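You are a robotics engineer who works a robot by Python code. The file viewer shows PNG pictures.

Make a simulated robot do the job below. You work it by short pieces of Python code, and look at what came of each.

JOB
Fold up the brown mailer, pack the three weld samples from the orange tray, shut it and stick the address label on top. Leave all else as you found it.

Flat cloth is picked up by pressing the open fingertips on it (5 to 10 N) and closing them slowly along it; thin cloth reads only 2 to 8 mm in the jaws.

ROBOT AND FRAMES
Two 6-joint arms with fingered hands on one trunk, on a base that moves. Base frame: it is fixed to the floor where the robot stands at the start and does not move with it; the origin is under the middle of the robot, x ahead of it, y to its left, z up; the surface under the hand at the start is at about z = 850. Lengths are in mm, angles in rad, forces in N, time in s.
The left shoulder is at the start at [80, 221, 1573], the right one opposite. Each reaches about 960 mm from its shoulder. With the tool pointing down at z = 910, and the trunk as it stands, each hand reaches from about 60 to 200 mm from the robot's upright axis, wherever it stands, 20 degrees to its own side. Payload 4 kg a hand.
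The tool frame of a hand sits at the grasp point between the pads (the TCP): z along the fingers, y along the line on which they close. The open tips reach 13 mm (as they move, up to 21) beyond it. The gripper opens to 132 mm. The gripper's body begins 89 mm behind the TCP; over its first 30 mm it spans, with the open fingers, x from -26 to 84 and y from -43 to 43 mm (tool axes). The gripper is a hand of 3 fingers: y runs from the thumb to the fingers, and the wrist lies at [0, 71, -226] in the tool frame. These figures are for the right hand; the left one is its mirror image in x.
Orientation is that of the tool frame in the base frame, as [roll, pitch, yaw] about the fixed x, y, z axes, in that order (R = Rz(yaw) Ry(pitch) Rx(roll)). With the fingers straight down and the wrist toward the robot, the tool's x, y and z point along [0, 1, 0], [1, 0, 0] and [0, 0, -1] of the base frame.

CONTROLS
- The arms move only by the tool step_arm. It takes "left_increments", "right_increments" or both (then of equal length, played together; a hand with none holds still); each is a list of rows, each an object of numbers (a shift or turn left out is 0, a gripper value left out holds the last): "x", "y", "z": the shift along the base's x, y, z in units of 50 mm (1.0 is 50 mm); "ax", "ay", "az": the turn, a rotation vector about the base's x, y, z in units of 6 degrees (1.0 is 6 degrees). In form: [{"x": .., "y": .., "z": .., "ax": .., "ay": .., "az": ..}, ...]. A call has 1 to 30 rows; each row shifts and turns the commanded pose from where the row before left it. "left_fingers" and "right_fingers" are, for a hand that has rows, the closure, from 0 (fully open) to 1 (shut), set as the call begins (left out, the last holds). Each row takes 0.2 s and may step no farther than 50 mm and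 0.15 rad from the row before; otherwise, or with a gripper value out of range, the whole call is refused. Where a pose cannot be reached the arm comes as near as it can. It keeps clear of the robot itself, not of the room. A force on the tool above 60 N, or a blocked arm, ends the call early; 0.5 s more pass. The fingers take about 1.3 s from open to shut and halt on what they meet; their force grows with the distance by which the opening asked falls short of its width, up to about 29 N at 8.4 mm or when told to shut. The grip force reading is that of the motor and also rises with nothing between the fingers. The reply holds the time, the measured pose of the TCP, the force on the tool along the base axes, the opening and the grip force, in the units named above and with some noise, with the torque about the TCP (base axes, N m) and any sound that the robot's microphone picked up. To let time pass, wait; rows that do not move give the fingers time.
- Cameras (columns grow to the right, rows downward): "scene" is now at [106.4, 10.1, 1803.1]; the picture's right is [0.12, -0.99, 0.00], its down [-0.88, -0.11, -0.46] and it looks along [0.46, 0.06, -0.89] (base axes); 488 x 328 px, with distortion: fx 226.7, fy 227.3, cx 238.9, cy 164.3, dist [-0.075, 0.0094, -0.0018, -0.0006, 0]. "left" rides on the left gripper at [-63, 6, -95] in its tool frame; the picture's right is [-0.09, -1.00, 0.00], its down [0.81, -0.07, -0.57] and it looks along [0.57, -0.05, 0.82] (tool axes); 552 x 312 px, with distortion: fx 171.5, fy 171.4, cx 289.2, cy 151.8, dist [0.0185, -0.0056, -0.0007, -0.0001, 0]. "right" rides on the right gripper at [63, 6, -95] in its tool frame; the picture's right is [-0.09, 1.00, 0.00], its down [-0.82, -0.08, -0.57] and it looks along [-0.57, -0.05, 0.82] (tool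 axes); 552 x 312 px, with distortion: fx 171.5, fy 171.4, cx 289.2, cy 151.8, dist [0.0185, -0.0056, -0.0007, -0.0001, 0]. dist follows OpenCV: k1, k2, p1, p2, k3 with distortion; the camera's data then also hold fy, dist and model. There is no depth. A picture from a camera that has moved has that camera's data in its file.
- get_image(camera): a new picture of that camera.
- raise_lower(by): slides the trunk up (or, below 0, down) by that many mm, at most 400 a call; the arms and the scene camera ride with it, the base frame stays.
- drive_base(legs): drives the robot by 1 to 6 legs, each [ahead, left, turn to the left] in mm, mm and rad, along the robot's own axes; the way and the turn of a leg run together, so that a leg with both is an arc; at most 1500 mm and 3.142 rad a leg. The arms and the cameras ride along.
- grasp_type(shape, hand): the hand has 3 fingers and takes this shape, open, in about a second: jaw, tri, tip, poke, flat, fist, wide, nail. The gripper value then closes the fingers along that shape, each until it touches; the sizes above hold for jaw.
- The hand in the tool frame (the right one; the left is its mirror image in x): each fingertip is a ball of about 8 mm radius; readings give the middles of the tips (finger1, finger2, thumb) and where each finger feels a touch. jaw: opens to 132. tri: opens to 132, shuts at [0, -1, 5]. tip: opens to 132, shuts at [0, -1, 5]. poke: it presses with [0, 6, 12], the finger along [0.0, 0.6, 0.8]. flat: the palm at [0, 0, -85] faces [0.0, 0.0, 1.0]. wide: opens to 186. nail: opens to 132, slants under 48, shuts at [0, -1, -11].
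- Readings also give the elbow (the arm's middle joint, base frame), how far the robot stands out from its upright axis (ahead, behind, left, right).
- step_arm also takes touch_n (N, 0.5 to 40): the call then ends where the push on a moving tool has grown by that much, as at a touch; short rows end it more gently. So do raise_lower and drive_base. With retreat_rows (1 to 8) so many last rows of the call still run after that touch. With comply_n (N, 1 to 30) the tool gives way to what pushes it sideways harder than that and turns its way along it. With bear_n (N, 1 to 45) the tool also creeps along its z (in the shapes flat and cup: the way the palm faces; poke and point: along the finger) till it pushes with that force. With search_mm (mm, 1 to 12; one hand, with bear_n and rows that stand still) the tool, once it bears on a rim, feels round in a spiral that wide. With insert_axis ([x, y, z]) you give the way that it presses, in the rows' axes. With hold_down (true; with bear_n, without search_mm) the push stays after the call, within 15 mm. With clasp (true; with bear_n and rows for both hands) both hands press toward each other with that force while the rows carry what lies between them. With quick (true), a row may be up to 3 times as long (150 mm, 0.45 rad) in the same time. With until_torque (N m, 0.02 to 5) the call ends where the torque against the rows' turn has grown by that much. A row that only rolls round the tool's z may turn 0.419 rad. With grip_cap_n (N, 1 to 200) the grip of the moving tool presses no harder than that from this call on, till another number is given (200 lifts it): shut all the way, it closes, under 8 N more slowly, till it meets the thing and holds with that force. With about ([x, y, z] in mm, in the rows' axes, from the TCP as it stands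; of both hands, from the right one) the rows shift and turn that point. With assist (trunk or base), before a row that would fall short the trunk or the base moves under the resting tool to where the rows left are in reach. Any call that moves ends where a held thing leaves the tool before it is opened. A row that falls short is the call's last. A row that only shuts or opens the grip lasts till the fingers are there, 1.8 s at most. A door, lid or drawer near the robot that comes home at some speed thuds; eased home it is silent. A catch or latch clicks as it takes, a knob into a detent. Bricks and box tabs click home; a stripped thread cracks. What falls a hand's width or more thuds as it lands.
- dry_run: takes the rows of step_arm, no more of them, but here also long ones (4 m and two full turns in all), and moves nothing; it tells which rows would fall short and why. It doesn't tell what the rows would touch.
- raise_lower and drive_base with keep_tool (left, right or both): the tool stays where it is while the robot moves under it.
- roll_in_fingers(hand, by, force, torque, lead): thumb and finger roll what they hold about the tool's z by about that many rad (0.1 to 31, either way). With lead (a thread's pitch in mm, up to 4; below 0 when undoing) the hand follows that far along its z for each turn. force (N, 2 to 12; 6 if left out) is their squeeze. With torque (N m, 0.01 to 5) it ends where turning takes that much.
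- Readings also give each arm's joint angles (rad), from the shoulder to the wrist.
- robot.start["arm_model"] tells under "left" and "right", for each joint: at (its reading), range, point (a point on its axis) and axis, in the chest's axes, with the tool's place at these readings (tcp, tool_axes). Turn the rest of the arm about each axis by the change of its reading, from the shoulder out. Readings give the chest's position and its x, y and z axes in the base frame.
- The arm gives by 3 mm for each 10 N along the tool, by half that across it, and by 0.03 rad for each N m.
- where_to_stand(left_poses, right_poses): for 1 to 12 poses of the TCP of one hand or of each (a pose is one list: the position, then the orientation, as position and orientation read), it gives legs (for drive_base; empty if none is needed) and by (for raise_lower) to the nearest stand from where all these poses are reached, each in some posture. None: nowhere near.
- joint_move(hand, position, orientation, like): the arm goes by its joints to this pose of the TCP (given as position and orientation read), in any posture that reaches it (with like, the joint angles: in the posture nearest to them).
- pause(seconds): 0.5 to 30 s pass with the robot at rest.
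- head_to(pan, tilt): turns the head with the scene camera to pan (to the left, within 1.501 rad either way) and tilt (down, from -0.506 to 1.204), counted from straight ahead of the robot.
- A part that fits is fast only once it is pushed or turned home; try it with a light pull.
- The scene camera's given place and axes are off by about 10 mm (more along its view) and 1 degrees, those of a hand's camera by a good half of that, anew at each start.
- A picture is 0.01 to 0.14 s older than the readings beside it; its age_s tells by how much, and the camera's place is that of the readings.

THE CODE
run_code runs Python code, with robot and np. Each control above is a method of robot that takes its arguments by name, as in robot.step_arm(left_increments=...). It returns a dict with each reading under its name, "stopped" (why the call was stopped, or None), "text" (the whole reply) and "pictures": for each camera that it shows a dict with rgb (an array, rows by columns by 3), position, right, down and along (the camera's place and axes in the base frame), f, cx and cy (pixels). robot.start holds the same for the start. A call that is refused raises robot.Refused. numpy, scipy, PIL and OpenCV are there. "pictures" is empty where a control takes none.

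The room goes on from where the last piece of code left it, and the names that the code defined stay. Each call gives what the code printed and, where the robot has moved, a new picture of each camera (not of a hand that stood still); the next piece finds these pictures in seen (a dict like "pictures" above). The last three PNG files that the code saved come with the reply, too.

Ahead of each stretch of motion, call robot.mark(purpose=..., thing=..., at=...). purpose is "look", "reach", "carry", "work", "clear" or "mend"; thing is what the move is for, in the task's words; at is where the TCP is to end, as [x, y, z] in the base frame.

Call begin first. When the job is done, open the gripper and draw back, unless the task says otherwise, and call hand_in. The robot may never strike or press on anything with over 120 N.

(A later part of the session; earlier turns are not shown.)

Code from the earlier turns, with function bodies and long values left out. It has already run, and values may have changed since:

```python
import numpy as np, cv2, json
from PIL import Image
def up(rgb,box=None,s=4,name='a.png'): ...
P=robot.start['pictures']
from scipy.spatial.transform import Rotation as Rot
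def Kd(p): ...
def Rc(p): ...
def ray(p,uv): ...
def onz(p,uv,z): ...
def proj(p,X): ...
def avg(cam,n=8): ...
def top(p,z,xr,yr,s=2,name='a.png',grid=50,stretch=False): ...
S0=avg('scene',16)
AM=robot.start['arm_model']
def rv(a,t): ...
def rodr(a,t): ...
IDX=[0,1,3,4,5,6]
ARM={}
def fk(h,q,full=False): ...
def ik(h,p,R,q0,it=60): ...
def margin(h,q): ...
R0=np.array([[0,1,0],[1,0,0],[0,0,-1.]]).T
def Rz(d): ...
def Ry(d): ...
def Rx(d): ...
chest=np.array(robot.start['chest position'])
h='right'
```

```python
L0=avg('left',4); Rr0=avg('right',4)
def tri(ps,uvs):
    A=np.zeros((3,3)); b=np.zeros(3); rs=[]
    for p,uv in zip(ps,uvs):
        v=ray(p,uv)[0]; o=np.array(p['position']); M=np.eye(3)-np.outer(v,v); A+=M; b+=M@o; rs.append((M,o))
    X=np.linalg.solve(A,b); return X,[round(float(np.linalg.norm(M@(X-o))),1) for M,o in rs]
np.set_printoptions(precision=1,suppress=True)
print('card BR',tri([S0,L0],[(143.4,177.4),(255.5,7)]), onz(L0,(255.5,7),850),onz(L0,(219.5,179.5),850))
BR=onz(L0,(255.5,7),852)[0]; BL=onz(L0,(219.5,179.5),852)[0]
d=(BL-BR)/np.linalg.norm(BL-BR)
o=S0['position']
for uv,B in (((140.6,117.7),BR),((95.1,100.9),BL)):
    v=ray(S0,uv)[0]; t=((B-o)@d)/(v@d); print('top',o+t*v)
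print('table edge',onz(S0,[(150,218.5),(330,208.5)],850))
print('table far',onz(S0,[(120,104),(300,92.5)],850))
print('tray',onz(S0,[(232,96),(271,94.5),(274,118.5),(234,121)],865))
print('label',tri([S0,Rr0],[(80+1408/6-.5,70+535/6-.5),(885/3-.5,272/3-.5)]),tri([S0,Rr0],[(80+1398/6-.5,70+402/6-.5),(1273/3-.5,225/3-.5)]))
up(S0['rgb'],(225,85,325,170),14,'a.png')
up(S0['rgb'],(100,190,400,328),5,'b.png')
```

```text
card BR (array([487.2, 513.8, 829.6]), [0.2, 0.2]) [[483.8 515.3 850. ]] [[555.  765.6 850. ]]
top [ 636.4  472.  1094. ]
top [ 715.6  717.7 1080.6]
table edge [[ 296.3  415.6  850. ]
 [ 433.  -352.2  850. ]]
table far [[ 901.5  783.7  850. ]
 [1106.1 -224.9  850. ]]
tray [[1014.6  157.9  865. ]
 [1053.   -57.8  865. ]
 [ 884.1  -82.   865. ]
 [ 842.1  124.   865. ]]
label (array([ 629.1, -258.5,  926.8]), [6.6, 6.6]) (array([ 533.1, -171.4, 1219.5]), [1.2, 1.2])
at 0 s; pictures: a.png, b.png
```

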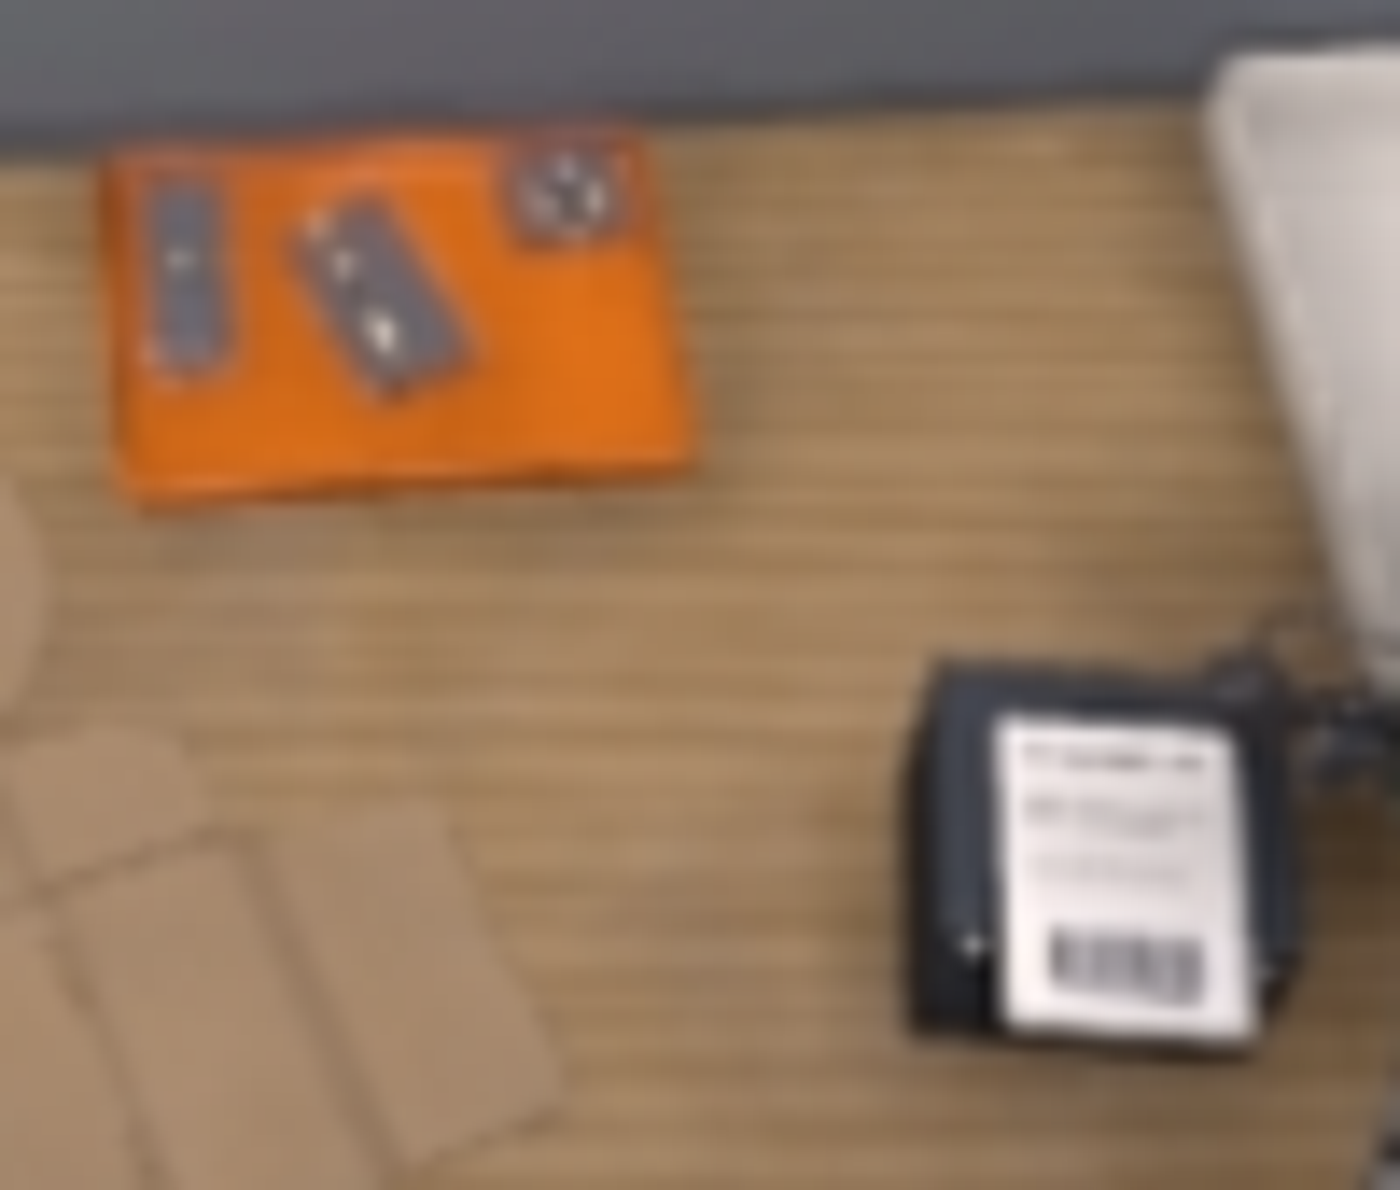

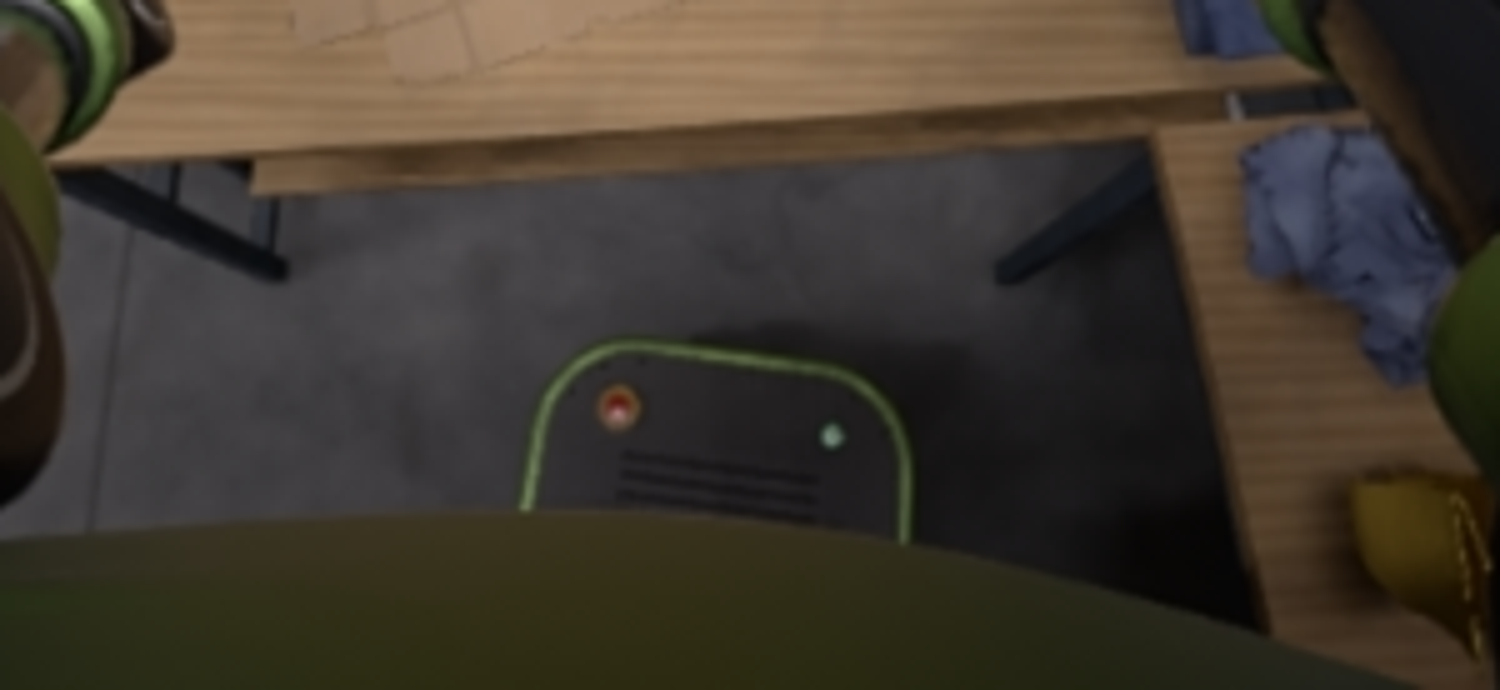

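```python
from scipy.spatial.transform import Slerp
ST=dict(robot.start); CMD={}
def eulR(o): return Rot.from_euler('xyz',o).as_matrix()
def meas(h,r=None):
    r=r or ST; return np.array(r[h+'_position'],float),eulR(r[h+'_orientation'])
def qnow(h): return np.array(ST[h+'_joint angles'])[IDX]
for h in ('left','right'): CMD[h]=meas(h)
CMD['left']=(CMD['left'][0],R0.copy()); CMD['right']=(CMD['right'][0],R0.copy())
LOG=[]
def upd(r,show=True):
    global ST
    ST.update({k:v for k,v in r.items() if k!='pictures'}); LOG.append({k:v for k,v in r.items() if k!='pictures'})
    if show: rep(r)
    return r
def rep(r):
    s='t=%s stop=%s'%(r.get('clock'),r.get('stopped'))
    for h in ('left','right'):
        if h+'_position' in r: s+='\n %s p=%s F=%s T=%s w=%s g=%s'%(h[0],r[h+'_position'],r[h+'_contact_force'],r[h+'_ft_torque'],r[h+'_gripper_width'],r[h+'_grasp_force'])
    known=set(robot.start.keys())
    for k in r:
        if k not in known: s+='\n  %s: %s'%(k,r[k])
    print(s)
def path(p0,Rs,wps,step=35,astep=0.12,n=None,ease=True):
    """poses along way points [(p,R)], equal steps"""
    ps=[np.array(p0,float)]; Rr=[Rs]
    for p,R in wps:
        ps.append(np.array(p,float)); Rr.append(Rr[-1] if R is None else R)
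    L=[max(np.linalg.norm(ps[i+1]-ps[i])/step,np.linalg.norm(Rot.from_matrix(Rr[i+1]@Rr[i].T).as_rotvec())/astep,1e-6) for i in range(len(ps)-1)]
    T=np.r_[0,np.cumsum(L)]
    if n is None: n=max(1,int(np.ceil(T[-1])))
    sl=Slerp(T,Rot.from_matrix(np.array(Rr))); P=np.array(ps)
    out=[]
    for k in range(1,n+1):
        t=min(T[-1],T[-1]*k/n)
        out.append((np.array([np.interp(t,T,P[:,j]) for j in range(3)]),sl(t).as_matrix()))
    return out
def rows_of(h,poses):
    p,R=CMD[h]; rows=[]
    for pp,RR in poses:
        d=(pp-p)/50; a=np.degrees(Rot.from_matrix(RR@R.T).as_rotvec())/6
        rows.append(dict(x=float(d[0]),y=float(d[1]),z=float(d[2]),ax=float(a[0]),ay=float(a[1]),az=float(a[2]))); p,R=pp,RR
    return rows
def chestT(): return np.array(ST['chest position']),np.array(ST['chest axes']).T
def check(h,poses,q=None,verbose=True,ch=None):
    c,C=ch or chestT(); q=qnow(h) if q is None else q; worst=9; bad=[]; qs=[]
    for i,(p,R) in enumerate(poses):
        q2,e=ik(h,C.T@(p-c),C.T@R,q)
        if e>2: bad.append((i,round(e,1)))
        q=q2; qs.append(q); worst=min(worst,margin(h,q).min())
    if verbose: print(h,'n',len(poses),'min margin %.2f'%worst,'bad',bad,'q',np.round(q,2).tolist())
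    return qs,bad,worst
def run(L=None,R=None,lf=None,rf=None,show=True,**kw):
    """play pose lists; keeps the commanded pose"""
    n=max(len(L or []),len(R or [])); r=None
    if L: L=L+[L[-1]]*(n-len(L))
    if R: R=R+[R[-1]]*(n-len(R))
    for a in range(0,n,30):
        args=dict(kw)
        if L: args['left_increments']=rows_of('left',L[a:a+30])
        if R: args['right_increments']=rows_of('right',R[a:a+30])
        if lf is not None: args['left_fingers']=lf
        if rf is not None: args['right_fingers']=rf
        r=upd(robot.step_arm(**args),show)
        for h,X in (('left',L),('right',R)):
            if X:
                CMD[h]=X[a:a+30][-1]
                if r['stopped'] or 'bear_n' in kw or 'comply_n' in kw: CMD[h]=meas(h)
                if show: print('  ',h,'off',meas(h)[0]-X[a:a+30][-1][0],'rot',np.degrees(Rot.from_matrix(meas(h)[1]@X[a:a+30][-1][1].T).as_rotvec()))
        if r['stopped']: break
    return r
def P_(h,wps,**kw): return path(*CMD[h],wps,**kw)
tgt=[375,560,1085]
Lp=P_('left',[(tgt,Ry(-22)@R0)])
check('left',Lp)
robot.mark(purpose='reach',thing='brown mailer',at=tgt)
r=run(L=Lp)
print(r['text'])
L1=avg('left',4)
up(L1['rgb'],None,3,'a.png')
```

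```text
left n 4 min margin 0.00 bad [(0, np.float64(23.7)), (1, np.float64(38.1)), (2, np.float64(48.6)), (3, np.float64(57.2))] q [0.88, 0.2, 1.82, -0.3, -2.01, -1.04]
t=1.1 stop=None
 l p=[441.9, 594.1, 985.3] F=[0.3, -0.6, -0.3] T=[0.0, 0.0, 0.0] w=131.9 g=0.1
 r p=[624.9, -271.4, 985.7] F=[1.1, 0.1, 0.1] T=[-0.03, -0.02, -0.03] w=132.1 g=0.1
  left hand out of reach, approached as far as the arm can: row 1 (row 1: joint 5 at its end (1 is at the shoulder); short by 30.0 mm and 0.087 rad)
  left joints allow a turn about the tool's z of: [2.094, 0.0]
   left off [ 66.9  34.1 -99.7] rot [-0.1 21.6 -0. ]
clock: 1.1
left_position: [441.9, 594.1, 985.3]
left_orientation: [3.135, 0.002, 1.571]
left_contact_force: [0.3, -0.6, -0.3]
left_ft_torque: [0.0, 0.0, 0.0]
left_gripper_width: 131.9
left_grasp_force: 0.1
left_shape: jaw
left_fingertips: [[-12.2, 74.0, 5.1], [12.4, 74.1, 4.7], [0.2, -74.9, 4.1]]
left_joint angles: [0.717, 0.552, 0.0, 0.955, -0.48, -2.014, -0.812]
left_elbow: [254.8, 374.0, 1273.0]
left hand out of reach, approached as far as the arm can: row 1 (row 1: joint 5 at its end (1 is at the shoulder); short by 30.0 mm and 0.087 rad)
right_position: [624.9, -271.4, 985.7]
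right_orientation: [-3.138, 0.002, 1.571]
right_contact_force: [1.1, 0.1, 0.1]
right_ft_torque: [-0.03, -0.02, -0.03]
right_gripper_width: 132.1
right_grasp_force: 0.1
right_shape: jaw
right_fingertips: [[12.0, 74.1, 5.2], [-11.2, 74.3, 4.9], [0.0, -74.9, 4.3]]
right_joint angles: [0.084, 0.784, 0.0, 0.539, -0.059, -2.019, -0.089]
right_elbow: [371.1, -242.9, 1332.9]
left joints allow a turn about the tool's z of: [2.094, 0.0]
trunk travel left (down, up): [-825.0, 15.0]
robot x, y, heading: [0.8, -0.2, 0.001]
stands out: [753.0, 290.0, 651.0, 313.0]
chest position: [4.0, 2.1, 1571.2]
chest axes: [[1.0, 0.0, -0.0032], [0.0, 1.0, -0.0009], [0.0032, 0.0009, 1.0]]
head pan, tilt: [0.12, 1.086]
at 1 s; pictures: scene, a.png
```

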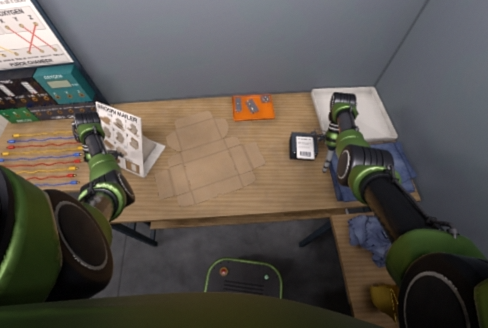

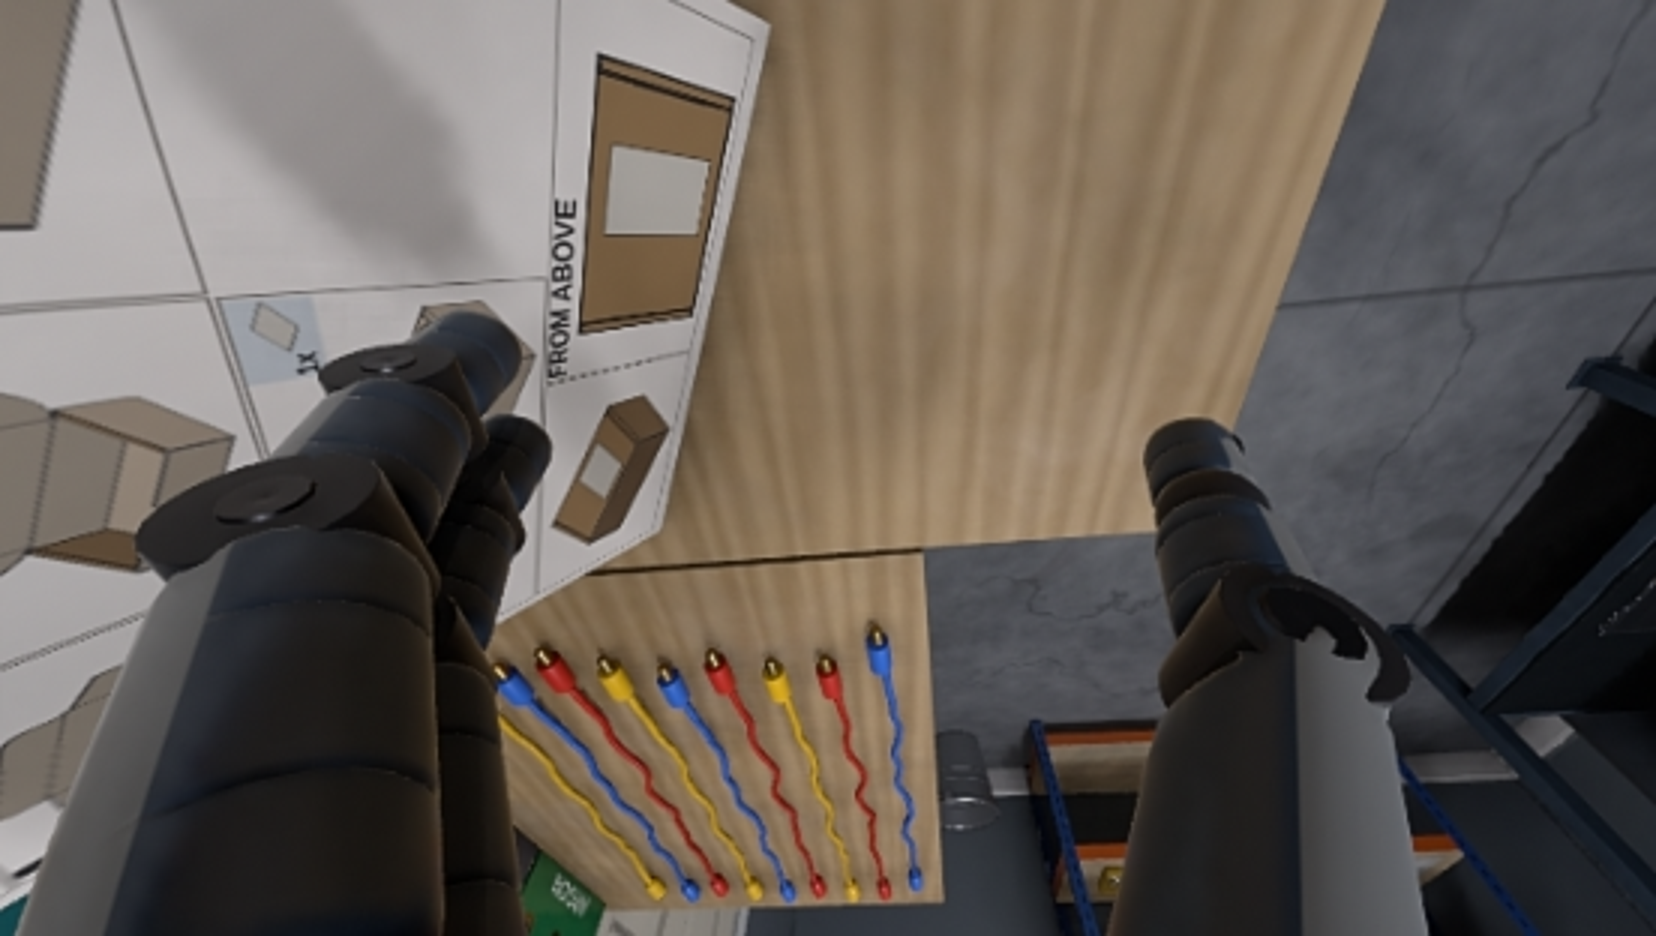

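```python
CMD['left']=meas('left')
Rr0=avg('right',8); L1=avg('left',8)
a=np.hstack([cv2.resize(L1['rgb'][90:190,90:200],None,fx=7,fy=7,interpolation=cv2.INTER_CUBIC),cv2.resize(L1['rgb'][120:220,350:460],None,fx=7,fy=7,interpolation=cv2.INTER_CUBIC)])
b=np.hstack([cv2.resize(Rr0['rgb'][120:220,130:240],None,fx=7,fy=7,interpolation=cv2.INTER_CUBIC),cv2.resize(Rr0['rgb'][95:195,350:460],None,fx=7,fy=7,interpolation=cv2.INTER_CUBIC)])
im=np.vstack([a,b]); im=(255*(im/255.)**0.6).astype(np.uint8)
Image.fromarray(im).save('a.png')
print('legs',onz(S0,[(156,244),(301,245)],0))
for z in (850,750,650): print('side table',z,onz(S0,[(331,216),(354,316)],z))
print('side table corner',tri([S0,Rr0],[(331,216),(178,139)]))
print('base',onz(S0,[(225,258),(265,263),(205,290),(282,290)],300))
```

```text
legs [[ 278.3  673.8    0. ]
 [ 407.1 -435.     0. ]]
side table 850 [[ 399.8 -354.8  850. ]
 [  28.8 -425.6  850. ]]
side table 750 [[ 430.6 -393.1  750. ]
 [  20.6 -471.3  750. ]]
side table 650 [[ 461.4 -431.3  650. ]
 [  12.5 -517.   650. ]]
side table corner (array([ 410. , -360.8,  809.9]), [8.8, 8.8])
base [[ 224.1  110.7  300. ]
 [ 224.1 -139.1  300. ]
 [  29.9  202.2  300. ]
 [  83.6 -251.2  300. ]]
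at 1 s; pictures: a.png
```

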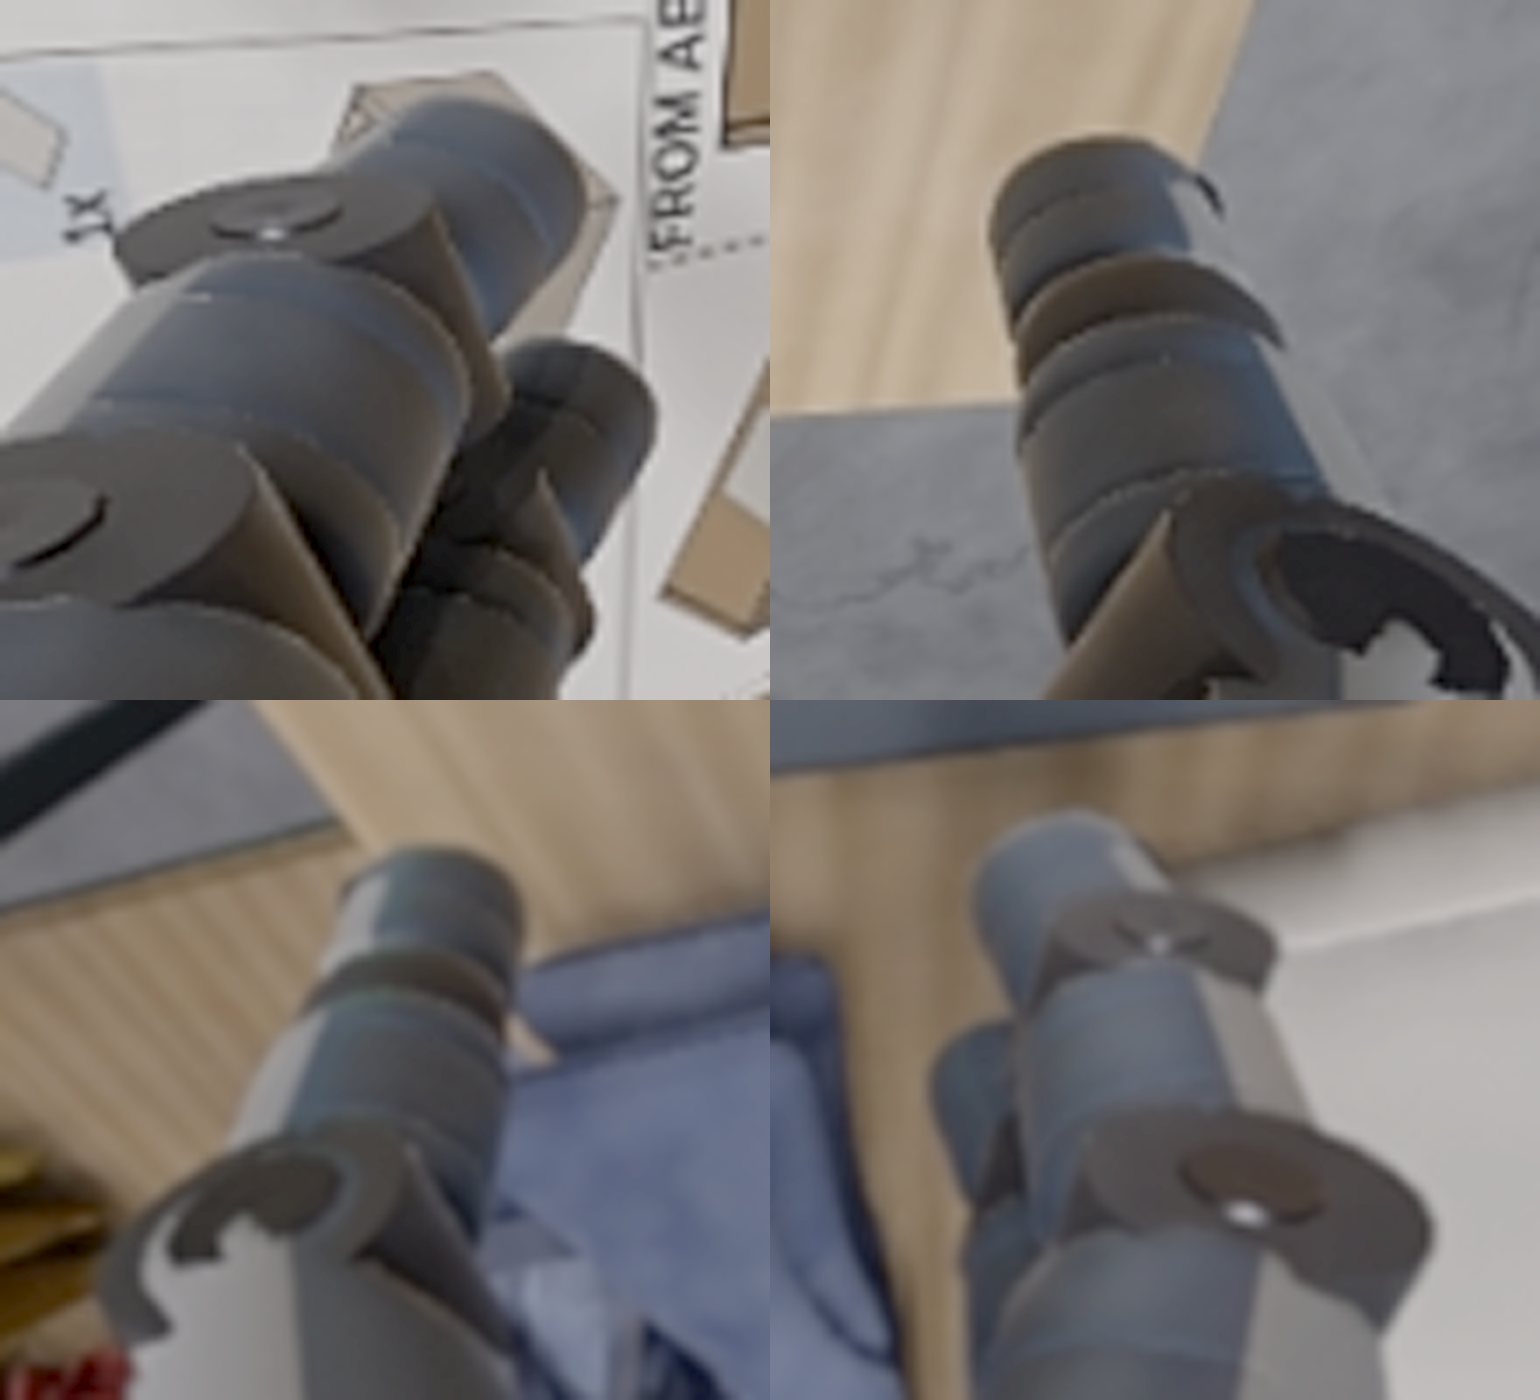

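```python
def ori(h,yaw,tilt,lean=0):
    """blank/robot frame. yaw>0 turns the fingers inward, tilt: fingers forward (thumb below), lean>0: tip toward the camera side"""
    s=1 if h=='right' else -1
    return Rz(s*yaw)@Ry(-tilt)@R0@Ry(s*lean)
keys=[((-150,0,5),0,20),((-150,0,5),0,45),((-60,0,50),0,20),((-90,-160,35),0,20),((-30,-100,35),45,20),
      ((105,-185,5),90,20),((105,-185,5),90,45),((105,-100,50),90,20),((0,-260,5),90,20),((0,-260,5),90,45),((0,-110,120),90,20),((0,-60,60),0,10),((0,-95,25),0,0),
      ((0,-60,10),0,15),((0,-60,10),90,15),((0,95,25),90,15),((200,-170,5),90,30),((90,-100,200),90,45),((60,0,260),0,60),((-80,0,70),0,40)]
def bestm(h,p,R):
    b=-1
    for q0 in ([0,0.7,0.8,0,-1.2,0],[0,0.7,0.8,0.8,-1.2,1.5],[0,0.7,0.8,-0.8,-1.2,-1.5]):
        q,e=ik(h,p,R,q0,40)
        if e<1 and q[4]<0: b=max(b,margin(h,q).min())
        if b>0: break
    return b
for D in (440,500,560,600):
  for dz in (0,-80,-160):
    ms=[bestm('right',np.array([D+p[0]-4,p[1],850+p[2]-1571-dz]),ori('right',y,t)) for p,y,t in keys]
    print(D,dz,' '.join('  --' if m<0 else '%4.2f'%m for m in ms))
```

```text
440 0 0.40 0.72 0.22 0.22 0.23 0.69 0.75 0.50 0.67 0.70 0.21 0.02 0.00 0.24 0.44 0.38   -- 0.19 0.34 0.50
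440 -80 0.17 0.54   --   --   -- 0.44 0.53 0.26 0.44 0.45   --   --   --   -- 0.21 0.13 0.65   -- 0.10 0.27
440 -160   -- 0.31   --   --   -- 0.22 0.29 0.05 0.22 0.21   --   --   --   -- 0.00   -- 0.38   --   -- 0.02
500 0 0.36 0.77 0.22 0.20 0.25 0.48   -- 0.62 0.70 0.77 0.25 0.06 0.10 0.29 0.51 0.53   -- 0.25 0.37 0.49
500 -80 0.13 0.54   --   -- 0.01 0.52 0.64 0.35 0.46 0.49 0.04   --   -- 0.03 0.27 0.23   -- 0.04 0.14 0.26
500 -160   -- 0.31   --   --   -- 0.29 0.37 0.13 0.24 0.25   --   --   --   -- 0.06 0.00 0.56   --   -- 0.02
560 0 0.36 0.77 0.26 0.20 0.30   --   --   -- 0.77 0.46 0.31 0.17   -- 0.41 0.63   --   -- 0.36 0.41 0.50
560 -80 0.12 0.54 0.02   -- 0.06 0.53   -- 0.50 0.51 0.57 0.10   --   -- 0.10 0.35 0.37   -- 0.14 0.19 0.26
560 -160   -- 0.30   --   --   -- 0.41 0.51 0.25 0.29 0.31   --   --   --   -- 0.13 0.11   --   --   -- 0.03
600 0 0.37 0.78 0.31 0.23 0.37   --   --   -- 0.53   -- 0.37 0.33   --   --   --   --   -- 0.47 0.45 0.51
600 -80 0.12 0.54 0.05   -- 0.11   --   --   -- 0.56 0.66 0.15   -- 0.16 0.18 0.43   --   -- 0.23 0.24 0.28
600 -160   -- 0.30   --   --   -- 0.54 0.32 0.38 0.33 0.38   --   --   --   -- 0.20 0.22   -- 0.04 0.04 0.05
at 1 s; pictures: none, as the robot has not moved
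```

```python
def run(L=None,R=None,lf=None,rf=None,show=True,force=False,**kw):
    n=max(len(L or []),len(R or [])); r=None
    for h,X in (('left',L),('right',R)):
        if X:
            qs,bad,w=check(h,X,verbose=False)
            if bad and not force: raise RuntimeError('%s unreachable %s'%(h,bad))
    if L: L=L+[L[-1]]*(n-len(L))
    if R: R=R+[R[-1]]*(n-len(R))
    for a in range(0,n,30):
        args=dict(kw)
        if L: args['left_increments']=rows_of('left',L[a:a+30])
        if R: args['right_increments']=rows_of('right',R[a:a+30])
        if lf is not None: args['left_fingers']=lf
        if rf is not None: args['right_fingers']=rf
        r=upd(robot.step_arm(**args),show)
        short=any('out of reach' in k for k in r)
        for h,X in (('left',L),('right',R)):
            if X:
                e=X[a:a+30][-1]; CMD[h]=e
                if r['stopped'] or short or 'bear_n' in kw or 'comply_n' in kw: CMD[h]=meas(h)
                if show: print('  ',h,'off',meas(h)[0]-e[0],'rot',np.degrees(Rot.from_matrix(meas(h)[1]@e[1].T).as_rotvec()))
        if r['stopped'] or short: break
    return r
robot.mark(purpose='reach',thing='brown mailer',at=[816,24,986])
r=upd(robot.drive_base(legs=[[129.5,-48.8,0.471]]))
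print(r['text'])
for h in CMD: CMD[h]=meas(h)
S1=avg('scene',12); Rr1=avg('right',4); L1=avg('left',4)
top(S1,850,(280,1080),(-350,750),1.4,'a.png')
up(Rr1['rgb'],None,3,'b.png')
```

```text
t=3.4 stop=None
 l p=[252.5, 715.4, 984.7] F=[0.0, -0.5, 0.3] T=[-0.01, 0.04, 0.0] w=131.9 g=0.0
 r p=[813.7, 29.3, 984.2] F=[1.0, -0.3, 1.1] T=[-0.02, 0.0, 0.02] w=132.1 g=0.0
clock: 3.4
left_position: [252.5, 715.4, 984.7]
left_orientation: [3.137, 0.001, 2.048]
left_contact_force: [0.0, -0.5, 0.3]
left_ft_torque: [-0.01, 0.04, 0.0]
left_gripper_width: 131.9
left_grasp_force: 0.0
left_shape: jaw
left_fingertips: [[-12.2, 74.0, 5.1], [12.4, 74.1, 4.7], [0.2, -74.9, 4.1]]
left_joint angles: [0.716, 0.553, 0.0, 0.953, -0.48, -2.012, -0.812]
left_elbow: [190.2, 427.2, 1271.5]
right_position: [813.7, 29.3, 984.2]
right_orientation: [-3.137, 0.002, 2.049]
right_contact_force: [1.0, -0.3, 1.1]
right_ft_torque: [-0.02, 0.0, 0.02]
right_gripper_width: 132.1
right_grasp_force: 0.0
right_shape: jaw
right_fingertips: [[12.0, 74.1, 5.2], [-11.2, 74.3, 4.9], [0.0, -74.9, 4.3]]
right_joint angles: [0.084, 0.782, 0.0, 0.543, -0.061, -2.021, -0.089]
right_elbow: [574.0, -64.4, 1334.7]
trunk travel left (down, up): [-825.0, 15.0]
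robot x, y, heading: [135.7, -16.7, 0.477]
stands out: [754.0, 290.0, 651.0, 313.0]
chest position: [138.2, -12.7, 1573.2]
chest axes: [[0.8874, 0.461, -0.0041], [-0.461, 0.8874, -0.001], [0.0032, 0.0028, 1.0]]
head pan, tilt: [0.12, 1.086]
at 3 s; pictures: scene, right, left, a.png, b.png
```

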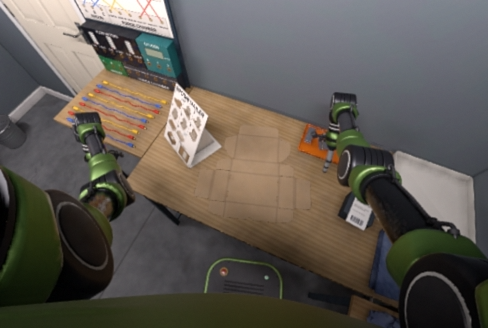

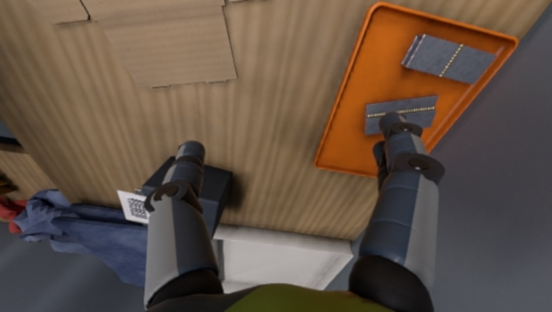

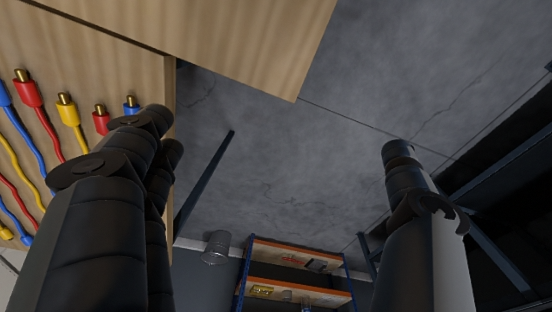

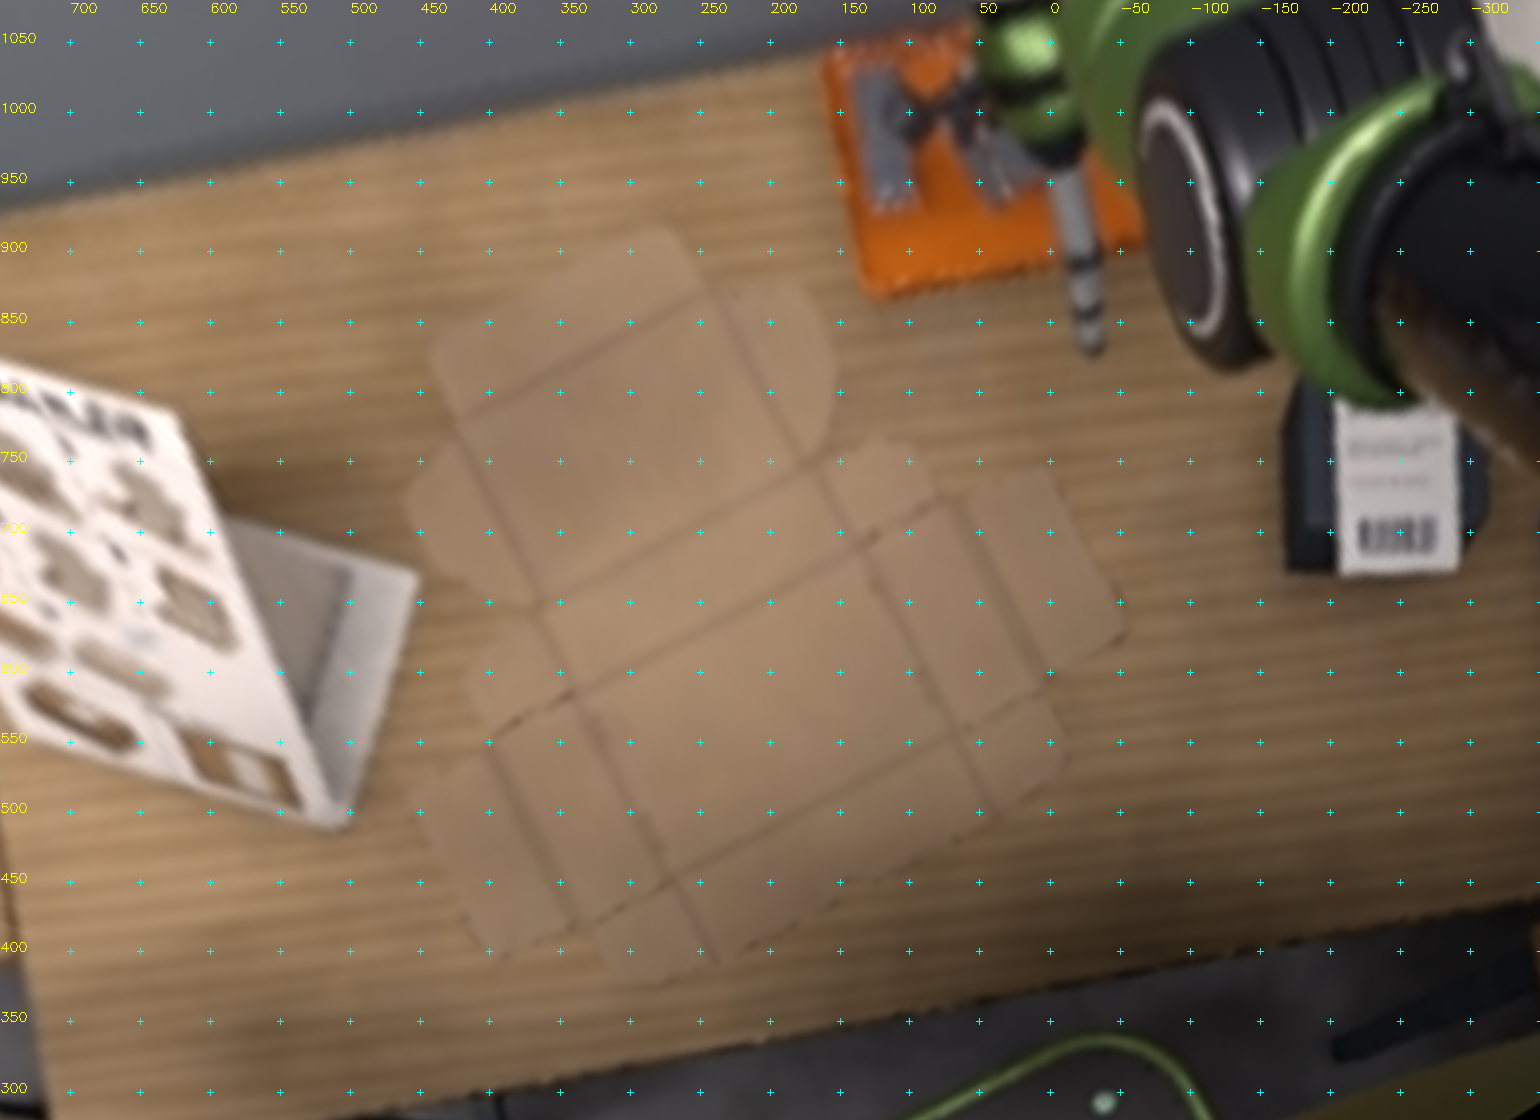

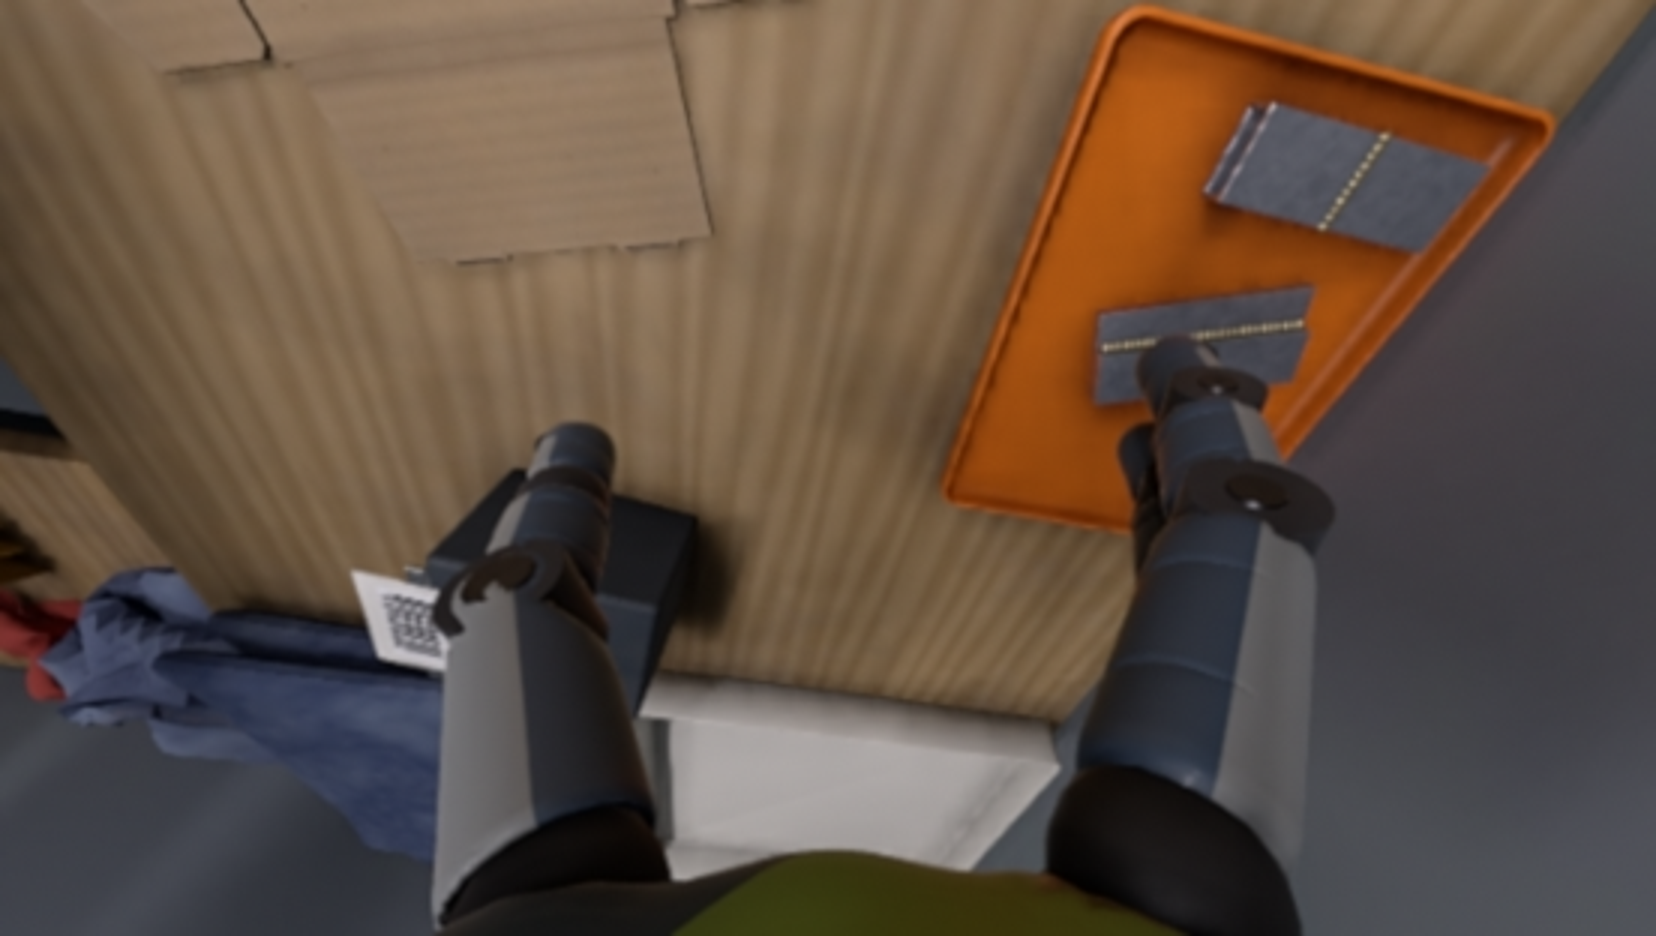

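```python
BC=np.array([571.,204.,850.]); BA=27.0
def Bm(): return Rz(BA)
def W(p): return BC+Bm()@np.array(p,float)
def toB(X): return (np.array(X,float)-BC)@Bm()
def topB(p,z,ur,vr,s=2,name='a.png',grid=50,stretch=0,lines=None):
    us=np.arange(ur[1],ur[0],-1/s); vs=np.arange(vr[1],vr[0],-1/s)
    V,U=np.meshgrid(vs,us)
    X=np.c_[U.ravel(),V.ravel(),np.full(U.size,z)]@Bm().T+BC
    uv=proj(p,X).astype(np.float32)
    src=p.get('rgbf',p['rgb']).astype(np.float32)
    im=cv2.remap(src,uv[:,0].reshape(U.shape),uv[:,1].reshape(U.shape),cv2.INTER_CUBIC)
    if stretch:
        g=cv2.GaussianBlur(im,(0,0),15*s); im=(im-g)*stretch+128
    im=np.clip(im,0,255).astype(np.uint8).copy()
    if grid:
        for u in np.arange(np.ceil(ur[0]/grid)*grid,ur[1],grid):
            y=int(round((ur[1]-u)*s)); cv2.putText(im,str(int(u)),(0,y),0,0.45,(255,255,0),1)
            for v in np.arange(np.ceil(vr[0]/grid)*grid,vr[1],grid):
                cv2.drawMarker(im,(int(round((vr[1]-v)*s)),y),(0,255,255),0,7,1)
        for v in np.arange(np.ceil(vr[0]/grid)*grid,vr[1],grid):
            cv2.putText(im,str(int(v)),(int((vr[1]-v)*s),12),0,0.45,(255,255,0),1)
    if name: Image.fromarray(im).save(name)
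    return im
topB(S1,2,(-175,375),(-300,300),2.5,'a.png',stretch=4)
topB(Rr1,2,(-175,175),(-300,-125),4,'b.png',grid=25,stretch=3)
```

```text
at 3 s; pictures: a.png, b.png
```

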